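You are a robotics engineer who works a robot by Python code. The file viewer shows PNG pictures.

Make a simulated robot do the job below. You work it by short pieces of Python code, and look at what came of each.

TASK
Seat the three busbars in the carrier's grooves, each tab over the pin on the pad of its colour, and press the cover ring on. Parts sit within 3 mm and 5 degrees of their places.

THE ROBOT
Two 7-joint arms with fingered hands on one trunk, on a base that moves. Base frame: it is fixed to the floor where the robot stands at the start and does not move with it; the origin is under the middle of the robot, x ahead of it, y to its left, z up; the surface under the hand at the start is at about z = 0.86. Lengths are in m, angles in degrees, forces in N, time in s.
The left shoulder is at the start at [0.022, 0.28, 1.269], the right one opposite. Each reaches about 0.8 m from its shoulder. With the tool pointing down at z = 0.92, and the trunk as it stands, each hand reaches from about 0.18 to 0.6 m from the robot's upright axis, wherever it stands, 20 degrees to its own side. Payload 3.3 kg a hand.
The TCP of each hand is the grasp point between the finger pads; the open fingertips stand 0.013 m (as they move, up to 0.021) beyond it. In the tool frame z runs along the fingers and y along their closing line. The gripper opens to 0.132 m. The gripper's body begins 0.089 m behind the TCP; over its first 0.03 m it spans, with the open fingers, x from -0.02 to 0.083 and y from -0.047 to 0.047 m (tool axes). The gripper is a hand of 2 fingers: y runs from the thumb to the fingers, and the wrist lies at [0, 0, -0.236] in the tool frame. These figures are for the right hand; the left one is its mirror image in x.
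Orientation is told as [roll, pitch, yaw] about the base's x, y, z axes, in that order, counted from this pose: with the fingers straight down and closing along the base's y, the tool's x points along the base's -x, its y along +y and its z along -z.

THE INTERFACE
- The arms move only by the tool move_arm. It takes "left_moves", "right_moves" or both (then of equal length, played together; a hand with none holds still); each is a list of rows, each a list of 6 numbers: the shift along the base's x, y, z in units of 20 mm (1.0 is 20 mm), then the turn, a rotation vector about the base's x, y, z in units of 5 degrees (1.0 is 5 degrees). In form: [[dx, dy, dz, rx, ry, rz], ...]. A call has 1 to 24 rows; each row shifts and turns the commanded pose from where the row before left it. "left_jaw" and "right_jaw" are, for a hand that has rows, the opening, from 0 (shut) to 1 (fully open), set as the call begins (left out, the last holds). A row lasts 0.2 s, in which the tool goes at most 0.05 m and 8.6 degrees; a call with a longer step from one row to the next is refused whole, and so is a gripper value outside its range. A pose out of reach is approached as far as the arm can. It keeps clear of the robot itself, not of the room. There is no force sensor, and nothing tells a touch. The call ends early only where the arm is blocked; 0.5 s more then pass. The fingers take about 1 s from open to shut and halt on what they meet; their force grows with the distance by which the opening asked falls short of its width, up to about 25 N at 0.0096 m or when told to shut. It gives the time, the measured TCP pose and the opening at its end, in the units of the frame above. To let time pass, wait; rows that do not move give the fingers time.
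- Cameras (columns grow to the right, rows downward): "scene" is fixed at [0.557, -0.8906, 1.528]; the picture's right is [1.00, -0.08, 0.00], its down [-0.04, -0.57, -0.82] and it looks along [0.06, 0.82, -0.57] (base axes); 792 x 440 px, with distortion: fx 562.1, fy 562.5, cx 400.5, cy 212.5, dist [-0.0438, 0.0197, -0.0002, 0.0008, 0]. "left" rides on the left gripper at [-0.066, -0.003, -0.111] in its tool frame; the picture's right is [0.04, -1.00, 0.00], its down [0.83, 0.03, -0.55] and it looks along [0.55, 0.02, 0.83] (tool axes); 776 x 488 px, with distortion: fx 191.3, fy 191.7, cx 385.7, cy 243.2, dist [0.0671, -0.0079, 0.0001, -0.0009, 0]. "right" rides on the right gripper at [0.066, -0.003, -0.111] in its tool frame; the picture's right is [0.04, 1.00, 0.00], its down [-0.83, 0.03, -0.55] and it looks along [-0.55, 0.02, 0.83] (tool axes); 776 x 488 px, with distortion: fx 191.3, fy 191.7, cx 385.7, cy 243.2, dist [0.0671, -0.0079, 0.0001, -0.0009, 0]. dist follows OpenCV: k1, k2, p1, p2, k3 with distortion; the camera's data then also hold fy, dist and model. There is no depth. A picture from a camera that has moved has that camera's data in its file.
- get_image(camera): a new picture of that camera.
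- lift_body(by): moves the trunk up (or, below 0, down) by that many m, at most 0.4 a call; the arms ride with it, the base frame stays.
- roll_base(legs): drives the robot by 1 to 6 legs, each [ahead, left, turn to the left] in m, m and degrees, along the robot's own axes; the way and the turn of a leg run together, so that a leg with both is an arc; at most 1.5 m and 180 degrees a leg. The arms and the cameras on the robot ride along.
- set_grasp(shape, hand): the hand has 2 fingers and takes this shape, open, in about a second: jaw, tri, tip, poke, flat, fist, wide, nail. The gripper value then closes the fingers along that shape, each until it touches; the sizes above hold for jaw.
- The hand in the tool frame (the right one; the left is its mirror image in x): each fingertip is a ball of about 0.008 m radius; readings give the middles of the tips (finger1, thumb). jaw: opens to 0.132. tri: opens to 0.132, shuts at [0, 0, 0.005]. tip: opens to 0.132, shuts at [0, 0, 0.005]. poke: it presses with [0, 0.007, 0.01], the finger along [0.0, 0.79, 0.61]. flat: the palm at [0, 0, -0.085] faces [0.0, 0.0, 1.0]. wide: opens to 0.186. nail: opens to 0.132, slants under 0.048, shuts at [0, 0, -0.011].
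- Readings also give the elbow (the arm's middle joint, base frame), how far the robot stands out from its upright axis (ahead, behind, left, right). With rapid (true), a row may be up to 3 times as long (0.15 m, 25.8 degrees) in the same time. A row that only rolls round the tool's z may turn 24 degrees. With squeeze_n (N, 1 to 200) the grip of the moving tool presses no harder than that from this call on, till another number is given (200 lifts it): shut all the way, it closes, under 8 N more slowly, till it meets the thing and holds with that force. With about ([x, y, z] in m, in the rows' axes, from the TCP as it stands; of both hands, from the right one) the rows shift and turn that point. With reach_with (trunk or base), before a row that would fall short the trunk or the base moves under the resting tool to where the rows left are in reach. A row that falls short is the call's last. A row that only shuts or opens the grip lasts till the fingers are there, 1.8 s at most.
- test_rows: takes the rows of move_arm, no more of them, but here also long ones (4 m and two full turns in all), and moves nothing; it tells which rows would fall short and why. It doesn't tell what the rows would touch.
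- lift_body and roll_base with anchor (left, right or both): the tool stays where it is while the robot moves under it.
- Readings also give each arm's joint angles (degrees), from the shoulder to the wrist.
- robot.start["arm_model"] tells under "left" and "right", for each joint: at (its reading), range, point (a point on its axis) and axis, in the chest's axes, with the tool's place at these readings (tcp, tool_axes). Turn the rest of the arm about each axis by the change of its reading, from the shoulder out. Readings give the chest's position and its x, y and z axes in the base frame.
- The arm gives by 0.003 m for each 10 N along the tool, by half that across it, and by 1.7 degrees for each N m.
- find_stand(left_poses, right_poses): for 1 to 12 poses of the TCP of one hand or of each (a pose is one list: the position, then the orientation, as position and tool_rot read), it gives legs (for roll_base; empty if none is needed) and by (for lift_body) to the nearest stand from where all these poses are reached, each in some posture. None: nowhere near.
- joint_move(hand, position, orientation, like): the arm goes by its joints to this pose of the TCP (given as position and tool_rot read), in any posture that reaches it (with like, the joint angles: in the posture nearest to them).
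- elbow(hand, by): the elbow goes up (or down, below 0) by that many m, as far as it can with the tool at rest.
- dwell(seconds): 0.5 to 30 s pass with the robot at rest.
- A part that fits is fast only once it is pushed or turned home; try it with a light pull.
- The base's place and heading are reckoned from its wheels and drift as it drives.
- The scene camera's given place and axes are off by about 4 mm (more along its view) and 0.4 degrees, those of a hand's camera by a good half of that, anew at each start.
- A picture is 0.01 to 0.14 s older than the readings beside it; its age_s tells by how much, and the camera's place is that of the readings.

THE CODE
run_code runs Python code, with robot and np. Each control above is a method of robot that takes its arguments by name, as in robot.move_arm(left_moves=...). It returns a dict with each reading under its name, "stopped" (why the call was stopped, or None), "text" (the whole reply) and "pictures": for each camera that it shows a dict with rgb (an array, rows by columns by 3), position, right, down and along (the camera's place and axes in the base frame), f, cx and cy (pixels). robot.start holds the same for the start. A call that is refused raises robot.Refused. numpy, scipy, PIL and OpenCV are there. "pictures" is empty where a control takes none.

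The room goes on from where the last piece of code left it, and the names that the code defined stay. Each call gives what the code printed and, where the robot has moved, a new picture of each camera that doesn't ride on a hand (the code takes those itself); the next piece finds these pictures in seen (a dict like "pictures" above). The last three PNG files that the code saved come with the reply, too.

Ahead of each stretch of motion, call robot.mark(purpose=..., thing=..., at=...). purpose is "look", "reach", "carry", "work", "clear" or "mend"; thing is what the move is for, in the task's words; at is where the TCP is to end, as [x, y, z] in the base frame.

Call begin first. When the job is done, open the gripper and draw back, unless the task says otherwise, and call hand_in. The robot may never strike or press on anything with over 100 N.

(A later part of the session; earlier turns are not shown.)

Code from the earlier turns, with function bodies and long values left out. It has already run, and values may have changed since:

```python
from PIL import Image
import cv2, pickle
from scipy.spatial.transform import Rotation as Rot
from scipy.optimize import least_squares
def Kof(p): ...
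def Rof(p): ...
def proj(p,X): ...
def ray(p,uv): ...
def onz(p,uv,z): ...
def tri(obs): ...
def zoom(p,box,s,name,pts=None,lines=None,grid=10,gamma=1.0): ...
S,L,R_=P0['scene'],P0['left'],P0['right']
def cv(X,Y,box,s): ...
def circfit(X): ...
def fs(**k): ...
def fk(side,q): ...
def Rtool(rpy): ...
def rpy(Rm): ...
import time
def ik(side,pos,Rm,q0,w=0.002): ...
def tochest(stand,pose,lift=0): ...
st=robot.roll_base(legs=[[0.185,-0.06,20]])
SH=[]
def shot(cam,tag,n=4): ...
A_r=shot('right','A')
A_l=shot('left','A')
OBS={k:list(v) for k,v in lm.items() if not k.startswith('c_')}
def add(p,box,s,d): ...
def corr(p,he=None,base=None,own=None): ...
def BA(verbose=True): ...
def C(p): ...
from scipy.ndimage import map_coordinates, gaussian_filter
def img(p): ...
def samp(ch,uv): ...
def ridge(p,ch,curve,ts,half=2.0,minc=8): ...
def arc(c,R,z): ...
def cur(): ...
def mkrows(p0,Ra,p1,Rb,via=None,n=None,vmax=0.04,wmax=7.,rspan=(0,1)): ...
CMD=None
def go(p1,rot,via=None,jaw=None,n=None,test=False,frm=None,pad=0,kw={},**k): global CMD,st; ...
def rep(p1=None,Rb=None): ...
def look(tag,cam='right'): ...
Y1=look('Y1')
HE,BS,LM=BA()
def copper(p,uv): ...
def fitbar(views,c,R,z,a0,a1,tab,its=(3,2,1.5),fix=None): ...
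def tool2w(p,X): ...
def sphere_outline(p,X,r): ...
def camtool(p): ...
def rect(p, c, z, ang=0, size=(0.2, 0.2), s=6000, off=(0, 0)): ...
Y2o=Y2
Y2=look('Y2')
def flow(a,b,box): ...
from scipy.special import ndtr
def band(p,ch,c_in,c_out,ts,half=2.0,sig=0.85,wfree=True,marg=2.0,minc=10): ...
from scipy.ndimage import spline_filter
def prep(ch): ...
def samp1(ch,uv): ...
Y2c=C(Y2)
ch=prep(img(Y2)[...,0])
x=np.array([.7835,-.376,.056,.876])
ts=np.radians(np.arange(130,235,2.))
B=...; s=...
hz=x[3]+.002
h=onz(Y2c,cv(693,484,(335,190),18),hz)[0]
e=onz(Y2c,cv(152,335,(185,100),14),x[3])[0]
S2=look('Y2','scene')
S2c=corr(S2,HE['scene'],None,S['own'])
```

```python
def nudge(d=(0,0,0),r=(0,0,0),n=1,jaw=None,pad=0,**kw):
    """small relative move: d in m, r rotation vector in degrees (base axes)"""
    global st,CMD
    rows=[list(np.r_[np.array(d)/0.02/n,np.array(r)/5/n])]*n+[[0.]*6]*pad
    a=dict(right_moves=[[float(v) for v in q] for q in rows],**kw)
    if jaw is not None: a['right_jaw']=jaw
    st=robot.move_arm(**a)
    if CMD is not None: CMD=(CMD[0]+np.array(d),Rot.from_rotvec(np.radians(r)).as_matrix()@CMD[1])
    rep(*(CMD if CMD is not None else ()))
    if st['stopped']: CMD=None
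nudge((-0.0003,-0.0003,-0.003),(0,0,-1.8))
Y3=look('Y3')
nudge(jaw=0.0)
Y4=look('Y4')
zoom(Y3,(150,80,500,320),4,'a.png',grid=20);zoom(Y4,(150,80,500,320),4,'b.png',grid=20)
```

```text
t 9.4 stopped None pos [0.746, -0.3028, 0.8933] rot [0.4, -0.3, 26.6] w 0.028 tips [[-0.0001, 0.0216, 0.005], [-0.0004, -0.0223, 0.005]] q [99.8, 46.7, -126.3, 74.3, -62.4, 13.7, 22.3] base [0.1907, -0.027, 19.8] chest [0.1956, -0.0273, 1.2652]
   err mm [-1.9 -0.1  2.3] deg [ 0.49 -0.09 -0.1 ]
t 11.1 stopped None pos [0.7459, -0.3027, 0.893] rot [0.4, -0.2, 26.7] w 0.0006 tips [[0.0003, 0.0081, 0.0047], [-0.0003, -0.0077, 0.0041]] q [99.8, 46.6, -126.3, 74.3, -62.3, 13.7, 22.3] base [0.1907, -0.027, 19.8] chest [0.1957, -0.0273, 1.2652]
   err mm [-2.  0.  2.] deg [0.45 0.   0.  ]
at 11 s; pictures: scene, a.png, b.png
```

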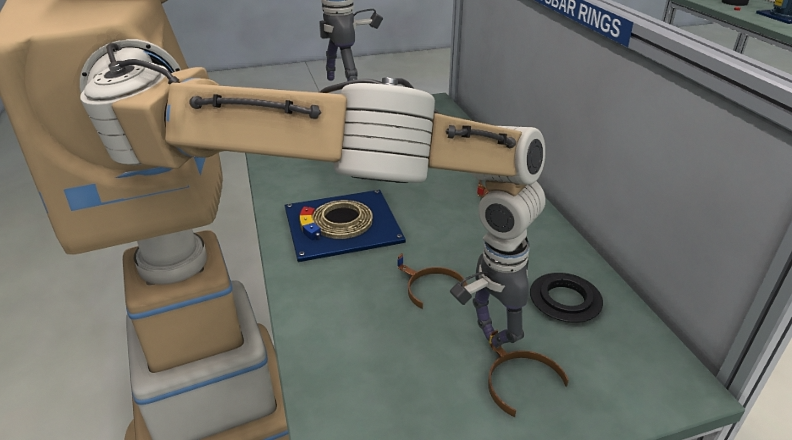

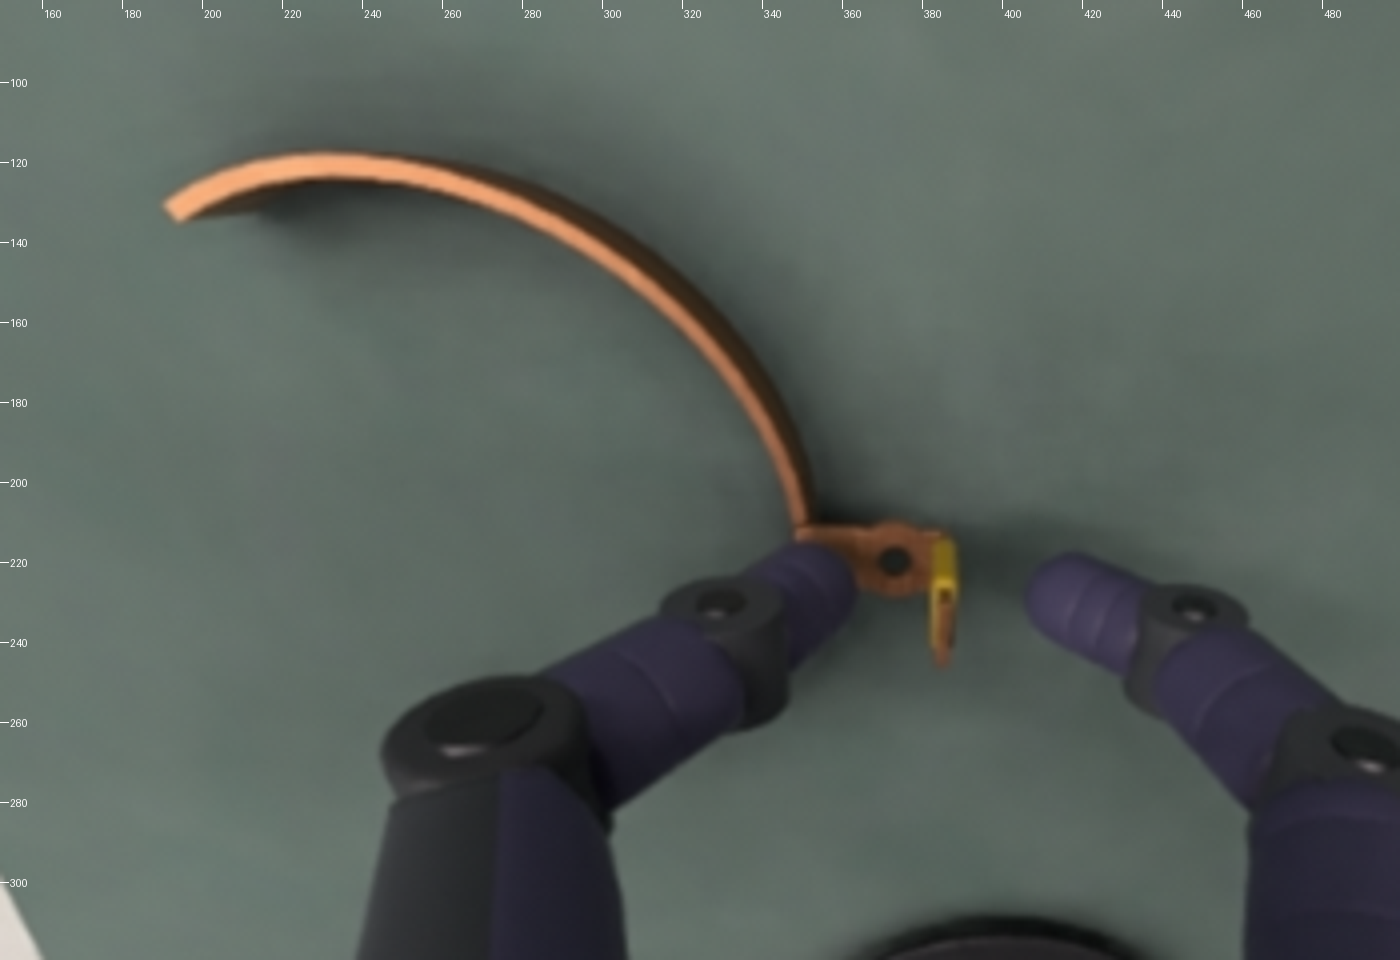

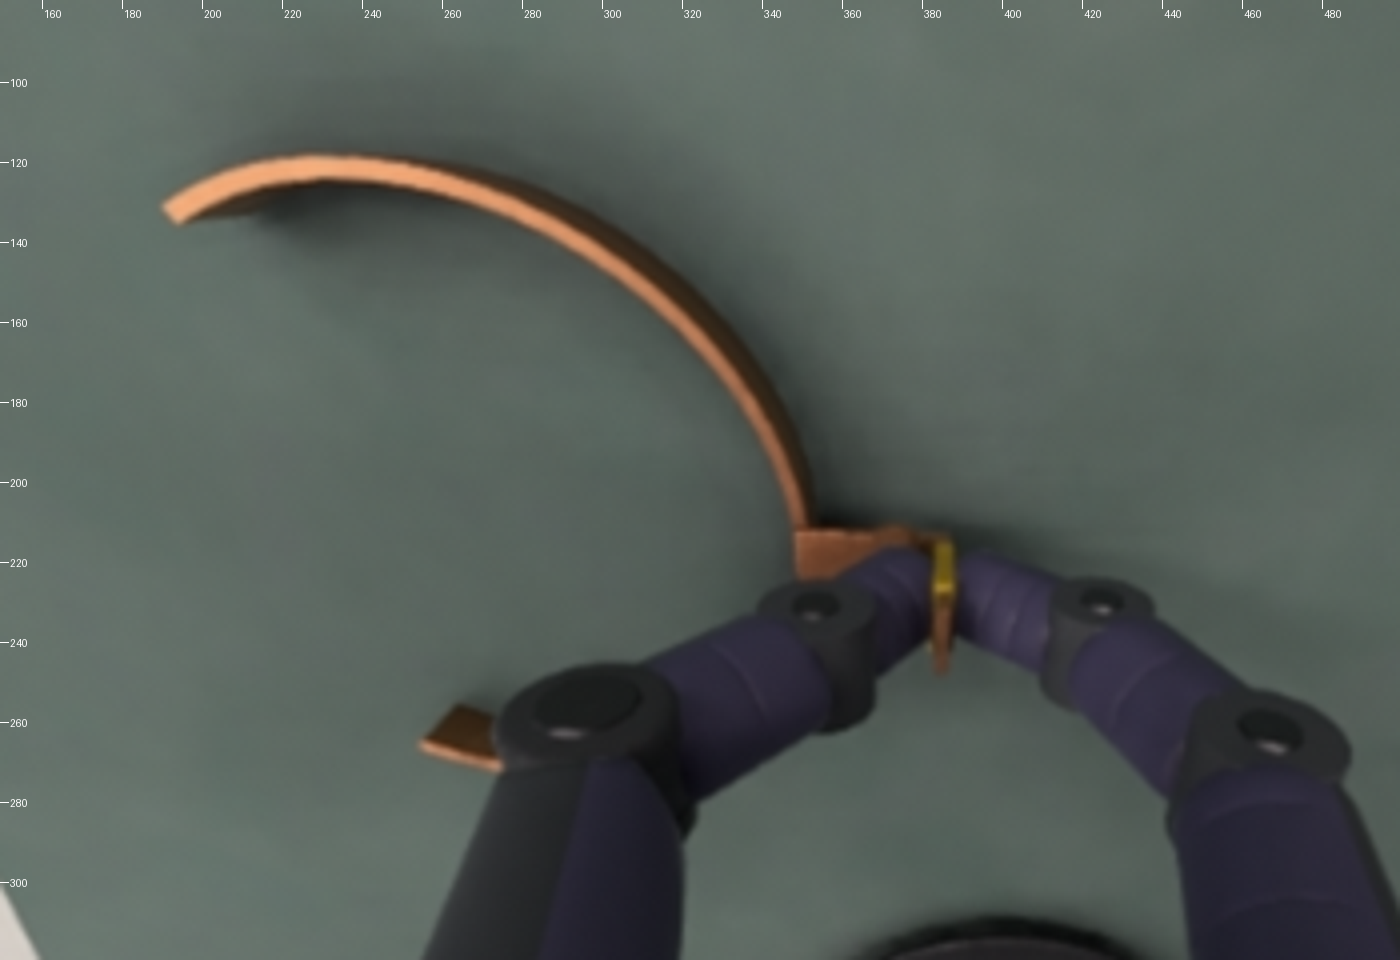

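```python
def lcirc(Rr,z,T):  # curve in an object frame T=(pos,Rmat)
    return lambda t: T[0]+np.c_[Rr*np.cos(t),Rr*np.sin(t),np.full(len(t),z)]@T[1].T
def mkT(x): return (np.array(x[:3]),Rot.from_euler('z',x[5]).as_matrix()@Rot.from_euler('xy',x[3:5]).as_matrix())
def xT(T):
    e=Rot.from_matrix(T[1]).as_euler('xyz'); return np.r_[T[0],e]
def stepedge(p,ch,curve,t0,dt,sig=0.85,half=3,marg=2.5):
    """step along a curve near t0: returns uv and direction"""
    u0=proj(p,curve(np.array([t0])))[0]; d=proj(p,curve(np.array([t0+dt])))[0]-u0; d/=np.linalg.norm(d)
    s=np.arange(-half-marg,half+marg,.2); v=samp1(ch,u0+s[:,None]*d)
    g=np.abs(np.gradient(v)); g[np.abs(s)>half]=0; k=g.argmax(); m=np.abs(s-s[k])<marg
    f=lambda q:q[1]+q[2]*ndtr((s[m]-q[0])/sig)-v[m]
    r=least_squares(f,[s[k],v[m][0],v[m][-1]-v[m][0]])
    return u0+r.x[0]*d,d,r.x[2]
# carrier: radial profile in the views
c0=np.array([.5175,.0545])
def ringprof(p,c,z,rs,a0=0,a1=360):
    ts=np.radians(np.arange(a0,a1,2.)); ch=prep(img(p)[...,0])
    return np.array([samp1(ch,proj(p,arc(c,r,z)(ts))).mean() for r in rs])
pc=circfit(np.array([LM[k] for k in('pin_r','pin_y','pin_b')]));print(pc)
print(np.mean([LM[k] for k in LM if k.startswith('bolt')],0))
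X=onz(C(A_r),[cv(x,y,(390,35),7) for x,y in [(540,400),(650,430),(722,600),(660,790),(440,937),(290,870),(252,720),(300,560),(400,450)]],0.88);print(circfit(X))
a=rect(C(A_r),(.516,.054),.881,0,size=(.2,.16),s=5000);b=rect(C(L),(.516,.054),.881,0,size=(.2,.16),s=5000);c=rect(C(A_l),(.516,.054),.881,0,size=(.2,.16),s=5000)
Image.fromarray(a).save('a.png');Image.fromarray(b).save('b.png');Image.fromarray(c).save('c.png')
```

```text
(array([0.51715363, 0.05411328]), np.float64(0.07341568947318405), array([-9.71445147e-17, -7.49400542e-16, -6.93889390e-16]))
[0.51674025 0.05425292 0.87219036]
(array([0.51771414, 0.0541049 ]), np.float64(0.061702989853533514), array([-3.54603180e-04,  6.51255049e-04,  3.36949452e-04, -6.81970864e-04,
        4.18624314e-05,  4.77817900e-04, -1.97490391e-04,  3.41447016e-06,
       -2.89237776e-04]))
at 11 s; pictures: a.png, b.png, c.png
```

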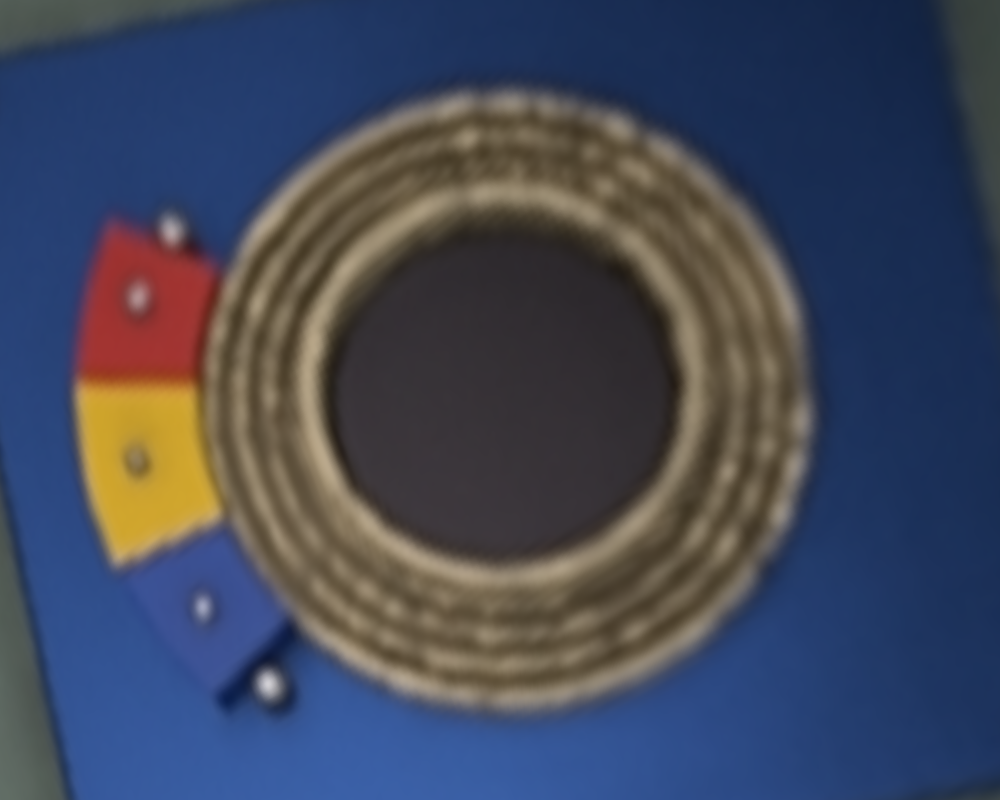

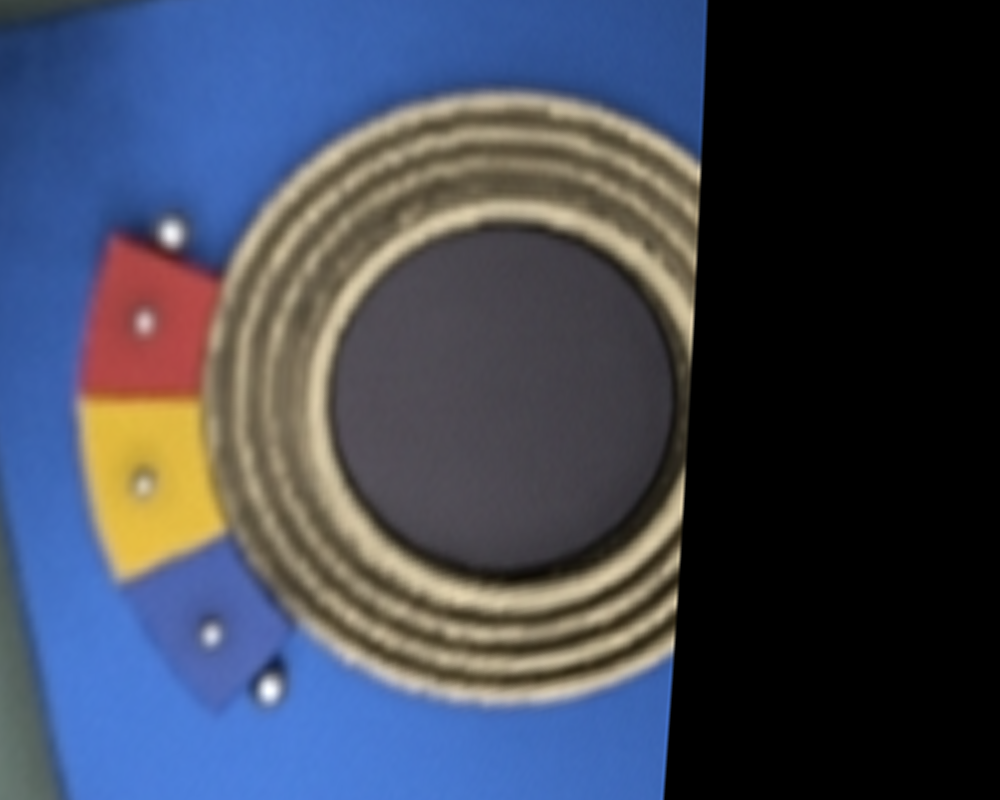

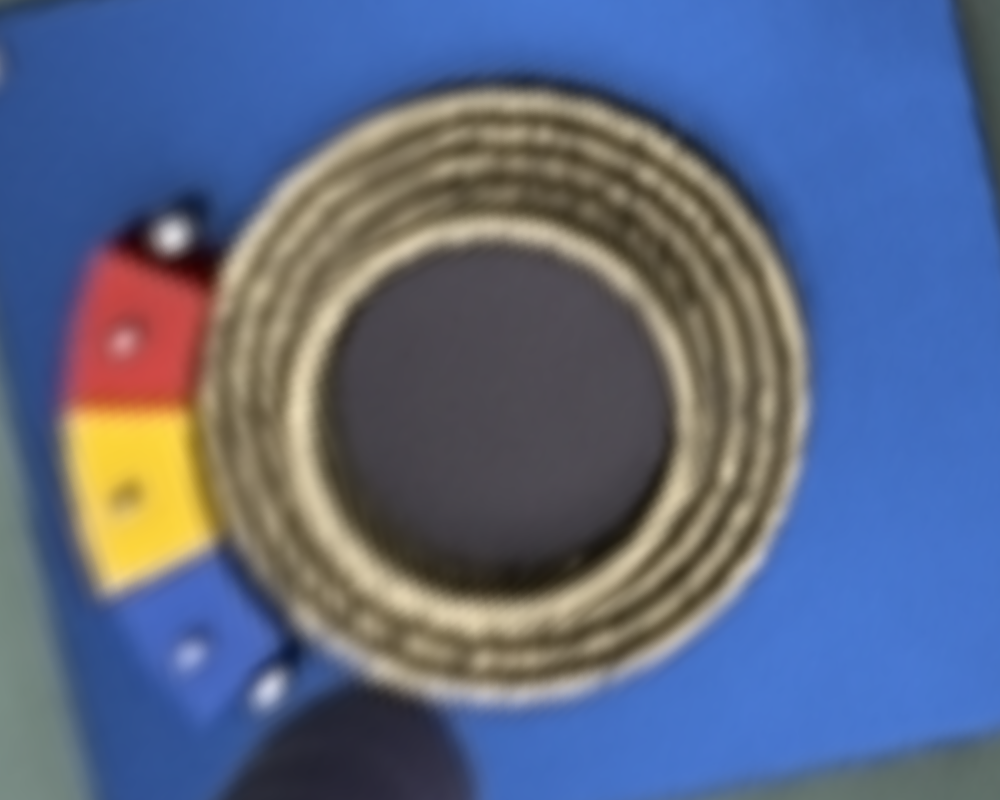

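```python
# carrier walls from earlier views
views=[(C(L),0,360),(C(A_r),0,360),(C(A_l),0,200),(C(Y1),270,380),(C(S),0,360)]
x=np.array([.5168,.0542,.882,.0595,.053,.047,.0365,.892])
def cw(x,j): return arc(x[:2],x[3+j],x[2] if j<3 else x[7])
for half in (1.5,1.2,1.0):
    D=[]
    for p,a0,a1 in views:
        for j in range(4):
            ts=np.radians(np.arange(a0,a1,3.)); uv=proj(p,cw(x,j)(ts)); ok=(uv[:,0]>4)&(uv[:,1]>4)&(uv[:,0]<770)
            t,u,n=ridge(p,img(p)[...,0],cw(x,j),ts[ok],half if p['tag']!='Y1' else half*1.5,minc=15)
            D.append((p,j,t,u,n))
    f=lambda x: np.concatenate([((proj(p,cw(x,j)(t))-u)*n).sum(1) for p,j,t,u,n in D if len(t)])
    s=least_squares(f,x,loss='soft_l1',f_scale=.2,x_scale=.001);x=s.x; print(x.round(5),s.fun.std().round(2),len(s.fun))
CAR=x.copy()
zoom(Y1,(660,200,776,330),8,'a.png',lines=[proj(C(Y1),cw(x,j)(np.radians(np.arange(200,420,2.)))) for j in range(4)])
zoom(Y4,(240,195,400,285),9,'b.png',grid=5)
```

```text
[0.51684 0.0541  0.88059 0.05937 0.05306 0.04721 0.03797 0.88964] 0.45 1412
[0.51682 0.05409 0.88018 0.05941 0.05311 0.04724 0.03809 0.8895 ] 0.22 1627
[0.51681 0.05408 0.88017 0.05942 0.05312 0.04723 0.03808 0.8895 ] 0.2 1609
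at 11 s; pictures: a.png, b.png
```

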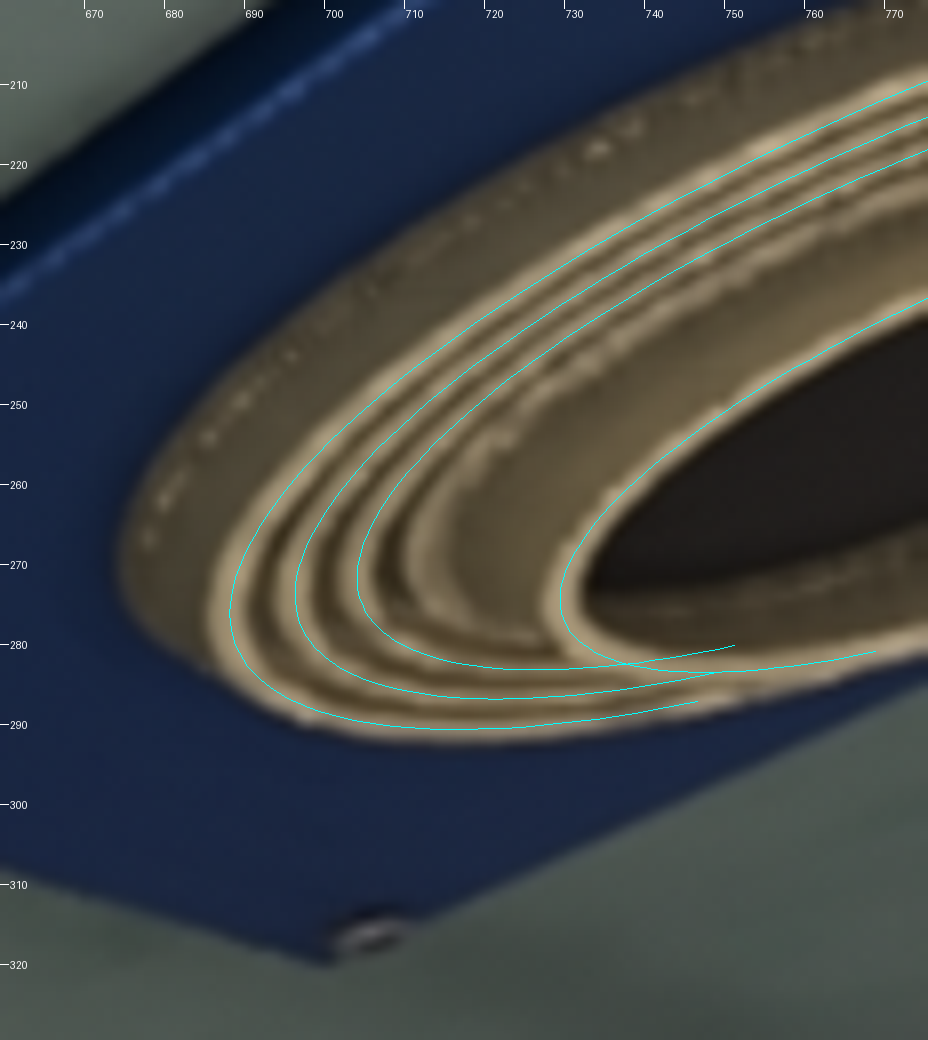

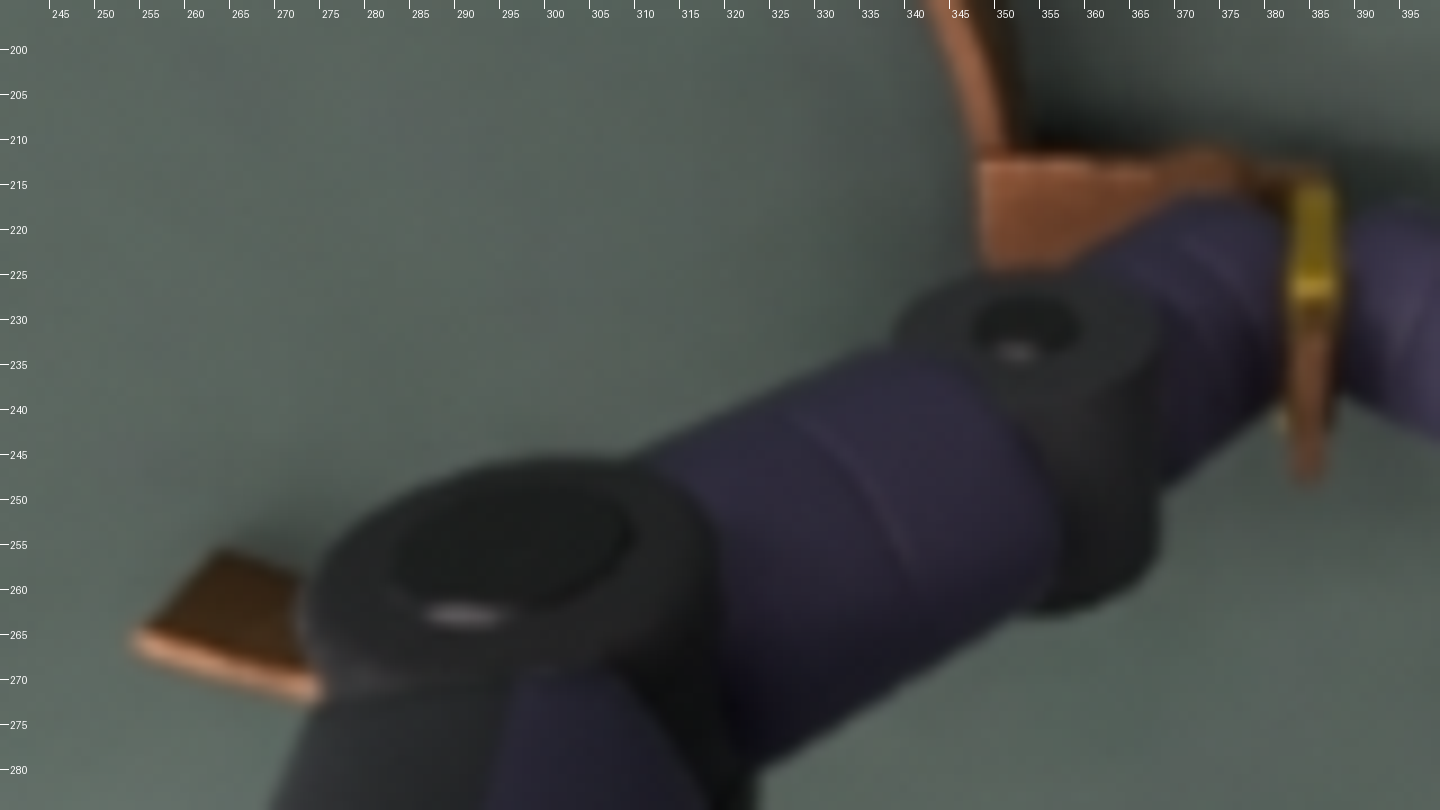

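```python
BAR={'yellow':dict(R=.056,a0=-120.,a1=120.),'blue':dict(R=.050,a0=-145.,a1=95.),'red':dict(R=.044,a0=-95.,a1=145.)}
TH=.0025;HB=.014
def fmask(p,dil=3):
    I=img(p); B=cv2.GaussianBlur(I,(0,0),1)
    return None
def Lpt(T,X): return T[0]+np.atleast_2d(X)@T[1].T
def polar(Rr,t,z): t=np.atleast_1d(t); return np.c_[Rr*np.cos(t),Rr*np.sin(t),np.full(len(t),z)]
def vis(p,uv):
    m=p.get('mask')
    if m is None: return np.ones(len(uv),bool)
    u=np.clip(np.round(uv).astype(int),0,[m.shape[1]-1,m.shape[0]-1]); return ~m[u[:,1],u[:,0]]
def makemask(p,dil=3):
    I=cv2.GaussianBlur(img(p),(0,0),1.0)
    m=((I[...,2]-I[...,1]>-1.5)&(I[...,0]-I[...,2]<6)&(I.max(2)<130)).astype(np.uint8)
    m[:205]=0
    m=cv2.morphologyEx(m,cv2.MORPH_CLOSE,np.ones((5,5),np.uint8))
    n,lab=cv2.connectedComponents(m); m=(lab==lab[470,388]).astype(np.uint8)
    return cv2.dilate(m,cv2.getStructuringElement(cv2.MORPH_ELLIPSE,(2*dil+1,2*dil+1)))>0
def barmeas(p,T,b,half,ch=None,ends=True,tab=True,step=2.):
    Rr=b['R']; ch=ch if ch is not None else prep(img(p)[...,0]); M=[]
    ts=np.arange(b['a0']+3,b['a1']-2,step); ts=np.radians(ts[np.abs(ts)>np.degrees(.0095/Rr)])
    ts=ts[vis(p,proj(p,lcirc(Rr,0,T)(ts)))]
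    B=band(p,ch,lcirc(Rr-TH/2,0,T),lcirc(Rr+TH/2,0,T),ts,half,wfree=False)
    if len(B):
        B=B[copper(p,B[:,1:3])]
        for q in B: M.append((polar(Rr,q[0],0)[0],q[1:3],q[3:5],1.,'band'))
    if ends:
        for a,sg in((b['a0'],-1),(b['a1'],1)):
            t=np.radians(a); u0=proj(p,lcirc(Rr,0,T)(np.array([t])))
            if vis(p,u0)[0] and 8<u0[0,0]<768 and 8<u0[0,1]<480:
                u,d,c=stepedge(p,ch,lcirc(Rr,0,T),t,sg*.002,half=half+1)
                e=proj(p,Lpt(T,np.r_[polar(Rr+.001,t,0),polar(Rr-.001,t,0)])); e=e[0]-e[1]; n=np.array([-e[1],e[0]])/np.linalg.norm(e)
                if c<-20: M.append((polar(Rr,t,0)[0],u,n,2.,'end'))
    if tab:
        for sg in(1,-1):
            if (T[1].T@(p['position']-T[0]))[1]*sg<0: continue
            for xx in np.arange(Rr+.004,.067,.0015):
                cur_=lambda t,xx=xx: Lpt(T,np.c_[np.full(len(t),xx),t,np.full(len(t),.002)])
                if not vis(p,proj(p,cur_(np.array([sg*.004]))))[0]: continue
                u,d,c=stepedge(p,ch,cur_,sg*b.get('tw',.0062),sg*.0002,half=half)
                e=proj(p,Lpt(T,[[xx+.001,sg*.006,.002],[xx,sg*.006,.002]])); e=e[0]-e[1]; n=np.array([-e[1],e[0]])/np.linalg.norm(e)
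                if c<-20: M.append((np.array([xx,sg*b.get('tw',.0062),.002]),u,n,.7,'tab'))
    return M
def resid(p,T,M):
    if not M: return np.zeros(0)
    X=np.array([m[0] for m in M]);u=np.array([m[1] for m in M]);n=np.array([m[2] for m in M]);w=np.array([m[3] for m in M])
    return ((proj(p,Lpt(T,X))-u)*n).sum(1)*w
def fit6(p,T,b,halves=(3,1.5,1),level=False,extra=None,verbose=True,**k):
    x=xT(T); ch=k.pop('ch',None); ch=ch if ch is not None else prep(img(p)[...,0])
    for h in halves:
        M=barmeas(p,mkT(x),b,h,ch,**k)
        def f(x):
            r=[resid(p,mkT(x),M)/.1]
            if level: r.append(x[3:5]/1e-5)
            if extra: r.append(extra(mkT(x)))
            return np.concatenate(r)
        s=least_squares(f,x,x_scale=[.001]*3+[.01]*3,loss='soft_l1',f_scale=1.5); x=s.x
    r=resid(p,mkT(x),M); cov=np.linalg.pinv(s.jac.T@s.jac)
    if verbose: print('fit',x[:3].round(4),np.degrees(x[3:]).round(2),'rms',r.std().round(2),'n',len(M),'sd',(np.sqrt(np.diag(cov))*np.r_[[1000]*3,[57.3]*3]).round(2),'ends',[round(v/2,2) for v,m in zip(r,M) if m[4]=='end'],'tab',np.round(np.mean([v/.7 for v,m in zip(r,M) if m[4]=='tab'] or [9]),2))
    return mkT(x),M
def barlines(p,T,b,bottom=True):
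    t=np.radians(np.linspace(b['a0'],b['a1'],100)); Ls=[proj(p,lcirc(b['R']+s*TH/2,0,T)(t)) for s in(-1,1)]
    if bottom: Ls+=[proj(p,lcirc(b['R']+s*TH/2,-HB,T)(t)) for s in(-1,1)]
    for a in(t[0],t[-1]): Ls.append(proj(p,Lpt(T,np.r_[polar(b['R']-TH/2,a,0),polar(b['R']+TH/2,a,0),polar(b['R']+TH/2,a,-HB),polar(b['R']-TH/2,a,-HB),polar(b['R']-TH/2,a,0)])))
    tt=np.linspace(0,6.3,30); Ls.append(proj(p,Lpt(T,polar(.003,tt,.002)+[.073,0,0])))
    return Ls
for p in (Y2,Y3,Y4): p['mask']=makemask(p)
T0=mkT([.7829,-.376,.8735,0,0,np.radians(116.6)])
for p in (Y2,Y3,Y4):
    pc_=C(p); T,M=fit6(pc_,T0,BAR['yellow'],level=True); T6,M=fit6(pc_,T,BAR['yellow'])
    if p is not Y4: 
        h=onz(pc_,cv(693,484,(335,190),18) if p is Y2 else cv(894,561,(150,80),4),T[0][2]+.002)[0]; print('   hole local',((h-T[0])@T[1]*1000).round(2))
zoom(Y4,(180,105,400,285),7,'a.png',lines=barlines(pc_,T,BAR['yellow']),pts=[m[1] for m in M])
Image.fromarray((img(Y4)*np.where(Y4['mask'],.4,1)[...,None]).astype(np.uint8)).save('b.png')
```

```text
fit [ 0.7828 -0.3759  0.8737] [ -0.     0.   116.93] rms 0.06 n 60 sd [0.02 0.03 0.07 0.   0.   0.03] ends [np.float64(0.02)] tab -0.05
fit [ 0.7829 -0.3759  0.874 ] [ -0.53   0.3  116.86] rms 0.05 n 60 sd [0.05 0.06 0.17 0.22 0.2  0.09] ends [np.float64(-0.0)] tab 0.0
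   hole local [72.91 -0.36  2.  ]
fit [ 0.7824 -0.3751  0.8735] [ -0.    -0.   116.73] rms 0.06 n 59 sd [0.02 0.03 0.07 0.   0.   0.03] ends [np.float64(0.01)] tab -0.03
fit [ 0.7824 -0.3751  0.8737] [-1.7000e-01  1.0000e-02  1.1675e+02] rms 0.05 n 59 sd [0.05 0.06 0.16 0.2  0.19 0.09] ends [np.float64(-0.0)] tab 0.01
   hole local [72.89 -0.56  2.  ]
fit [ 0.7825 -0.3747  0.8741] [ -0.    -0.   116.58] rms 0.15 n 68 sd [0.02 0.03 0.08 0.   0.   0.05] ends [np.float64(0.11), np.float64(-0.27)] tab 0.05
fit [ 0.7825 -0.3747  0.8741] [ -0.37  -0.39 116.77] rms 0.06 n 68 sd [0.03 0.03 0.06 0.04 0.06 0.03] ends [np.float64(-0.01), np.float64(0.01)] tab -0.01
at 11 s; pictures: a.png, b.png
```

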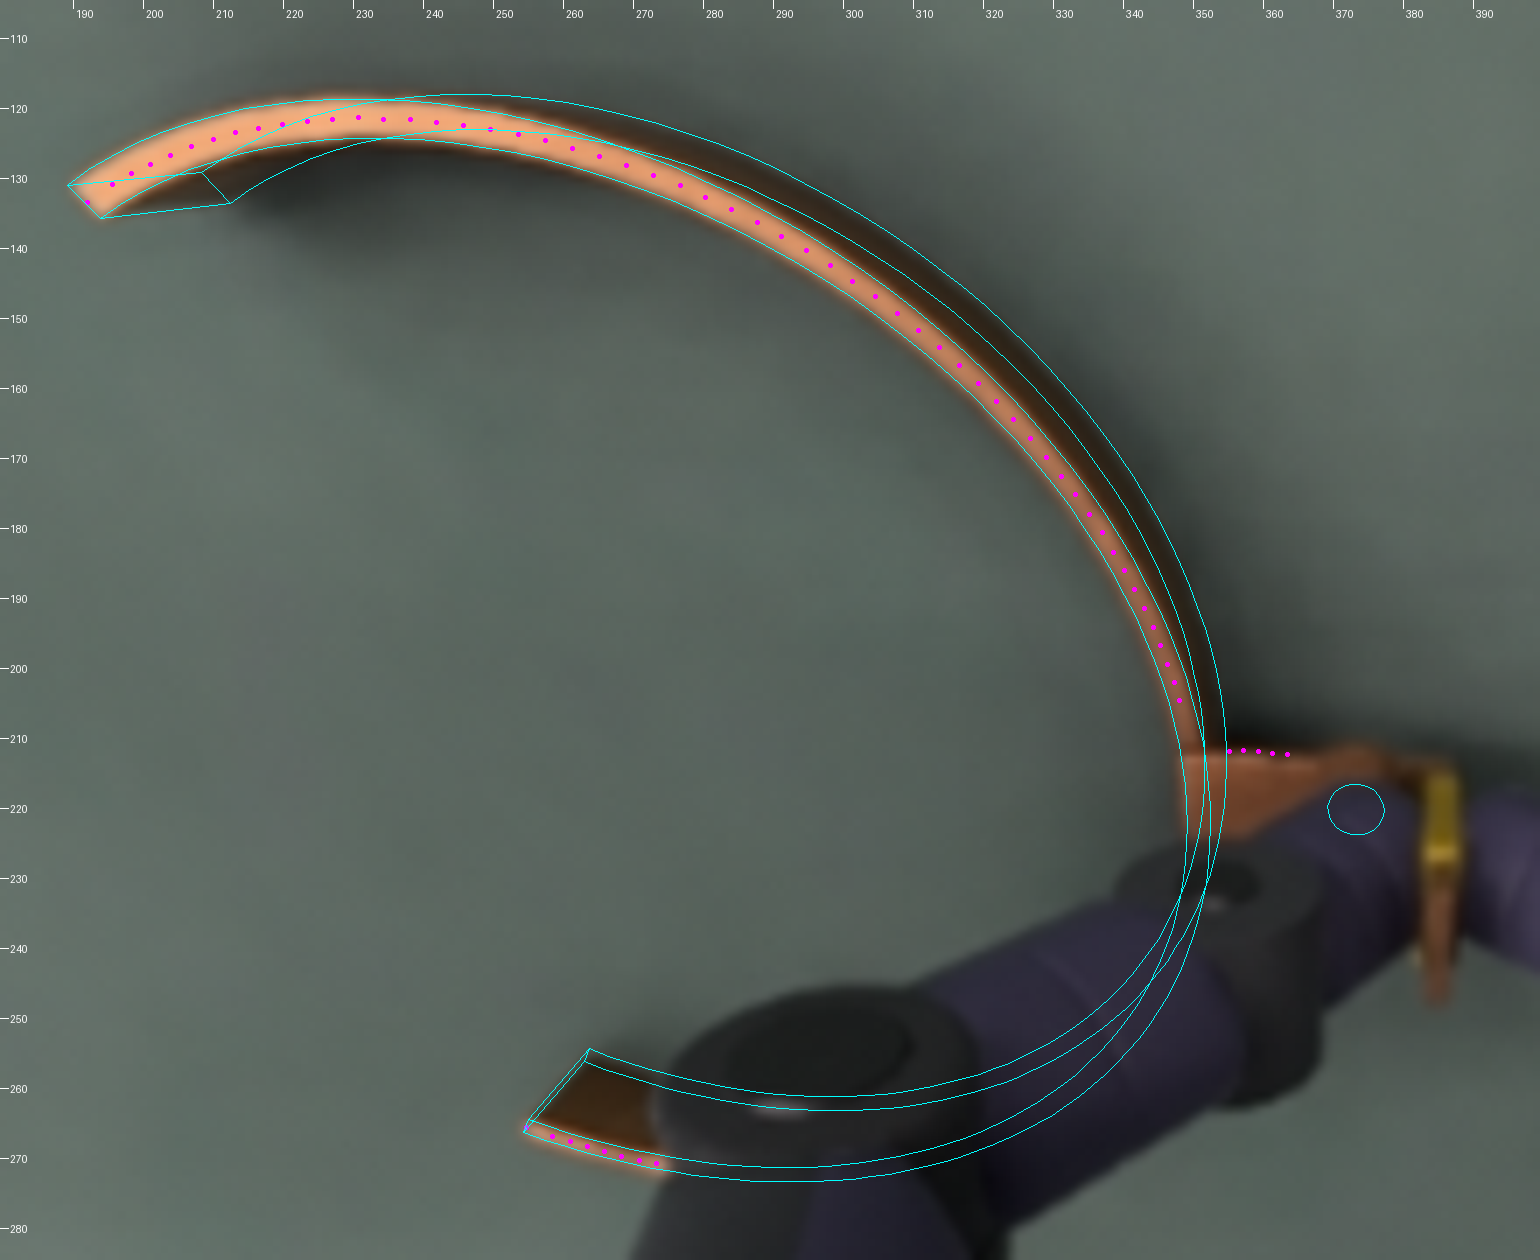

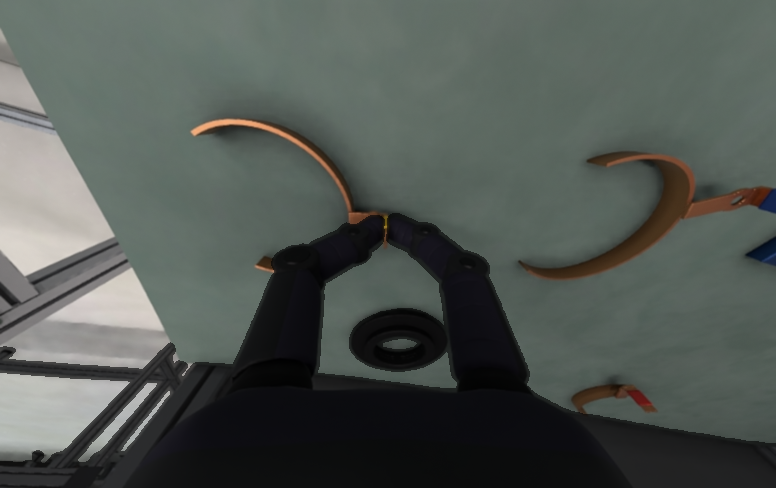

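```python
def toCam(p,T): Rc=Rof(p); return (Rc@(T[0]-p['position']),Rc@T[1])
def fromCam(p,Tc): Rc=Rof(p); return (p['position']+Rc.T@Tc[0],Rc.T@Tc[1])
TY4=toCam(pc_,T6)
robot.mark(purpose='carry',thing='yellow busbar',at=[0.436,0.037,0.907])
go(CMD[0]+[0,0,0.05],CMD[1],vmax=0.015)
Y5=look('Y5'); Y5['mask']=Y4['mask']
zoom(Y5,(150,80,500,320),4,'a.png',grid=20,lines=barlines(C(Y5),fromCam(C(Y5),TY4),BAR['yellow'],False))
```

```text
t 12.6 stopped None pos [0.746, -0.302, 0.9443] rot [-0.1, -0.1, 26.7] w 0.0006 tips [[0.0003, 0.0081, 0.0047], [-0.0003, -0.0077, 0.0041]] q [107.0, 47.7, -125.0, 77.2, -69.8, 15.4, 22.1] base [0.1907, -0.027, 19.8] chest [0.1957, -0.0275, 1.2652]
   err mm [-1.9  0.7  3.3] deg [-0.04 -0.13 -0.  ]
at 13 s; pictures: scene, a.png
```

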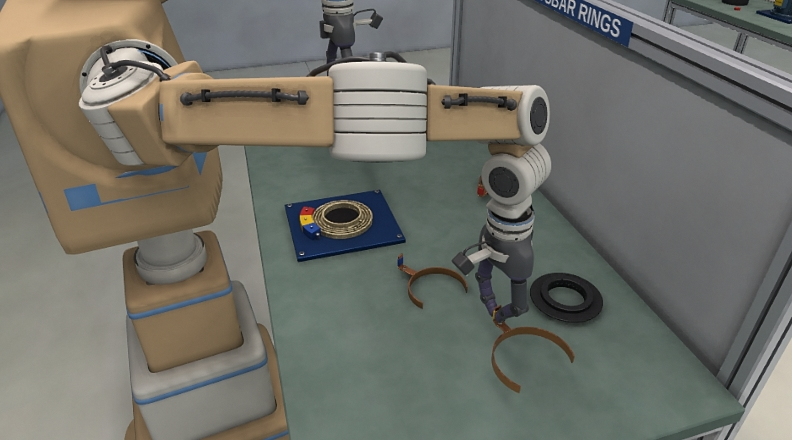

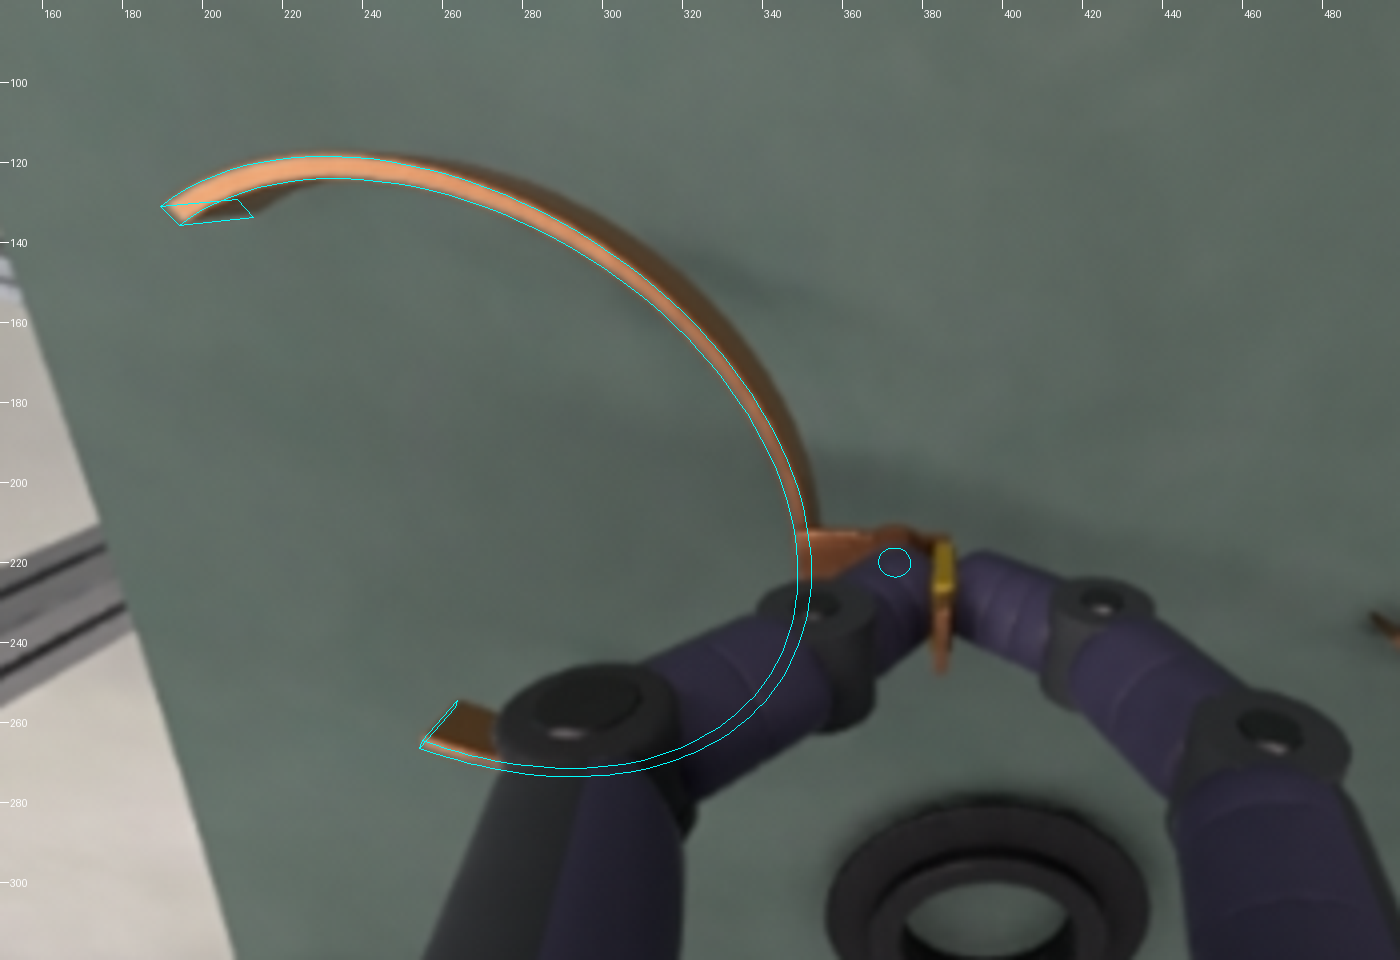

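```python
Y5c=C(Y5); T5,M=fit6(Y5c,fromCam(Y5c,TY4),BAR['yellow']); TYh=toCam(Y5c,T5)
def pose(p): return p['tcp'],Rtool(p['rot'])
def tcp_for(p,Tnow,Tgoal):
    """TCP pose that brings the held thing from Tnow to Tgoal"""
    D=Tgoal[1]@Tnow[1].T; t,Rt=pose(p); return Tgoal[0]+D@(t-Tnow[0]),D@Rt
CC=np.array([.5168,.0541]); AY=191.9
Tg=mkT([*CC,.8877+.013,0,0,np.radians(AY)])
p1,R1=tcp_for(Y5,T5,Tg); print(p1,rpy(R1))
via=[[0.70,-0.235,0.958],[0.52,-0.03,0.958],[p1[0]+0.008,p1[1]-0.006,0.948],p1+[0,0,0.012]]
go(p1,R1,via=via,frm=cur(),test=True,vmax=0.035,rspan=(0,0.9))
```

```text
fit [ 0.7828 -0.3761  0.9238] [ -0.14  -0.52 116.74] rms 0.07 n 67 sd [0.03 0.03 0.06 0.04 0.07 0.04] ends [np.float64(-0.04), np.float64(0.04)] tab -0.02
[0.4355391  0.03756373 0.92040924] [-6.17266782e-01  4.38788335e-02  1.01857226e+02]
20 every row is in reach
right fingertips at the last pose, as now bent (base frame): [[0.429, 0.036, 0.914], [0.443, 0.038, 0.916]]
at 13 s; pictures: scene
```

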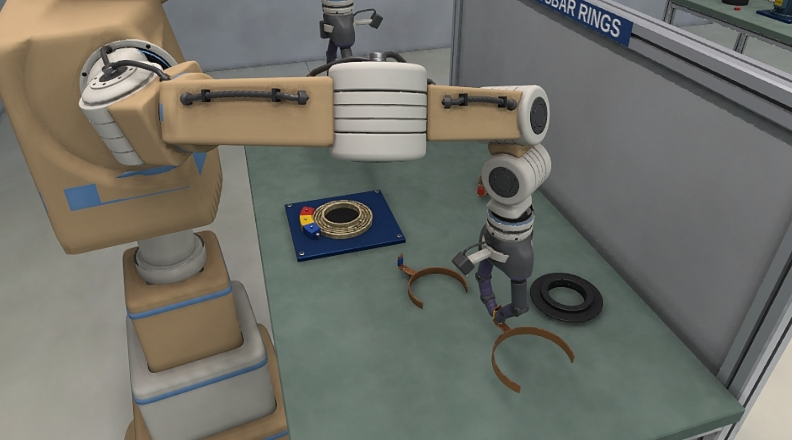

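```python
p1=p1+[0,0,0.003]
via=[[0.70,-0.245,0.958],[0.52,-0.045,0.958],[p1[0]+0.010,p1[1]-0.008,0.947],p1+[0,0,0.010]]
go(p1,R1,via=via,frm=cur(),vmax=0.035,rspan=(0,0.9))
time.sleep(0.5)
Y6=look('Y6'); Y6['mask']=Y4['mask']; Y6c=C(Y6)
def carlines(p,T,cz=None):
    t=np.linspace(0,2*np.pi,120)
    return [proj(p,lcirc(r,z,T)(t)) for r,z in CW]
CW=[(.0594,0),(.0531,0),(.0472,0),(.0381,.0093)]
TC=mkT([*CC,.8802,0,0,np.radians(AY)])
zoom(Y6,(150,80,500,320),4,'a.png',grid=20)
zoom(Y6,(150,80,500,320),4,'b.png',grid=20,lines=barlines(Y6c,fromCam(Y6c,TYh),BAR['yellow'],False)+carlines(Y6c,TC))
```

```text
t 17.7 stopped None pos [0.4346, 0.0377, 0.9207] rot [-0.4, 0.0, 102.0] w 0.0006 tips [[0.0003, 0.0081, 0.0047], [-0.0003, -0.0077, 0.0041]] q [99.4, -10.0, -108.0, 108.5, -69.1, 1.7, 35.3] base [0.1907, -0.027, 19.8] chest [0.1956, -0.0231, 1.2666]
   err mm [-0.9  0.1 -2.7] deg [-0.    0.22  0.14]
at 18 s; pictures: scene, a.png, b.png
```

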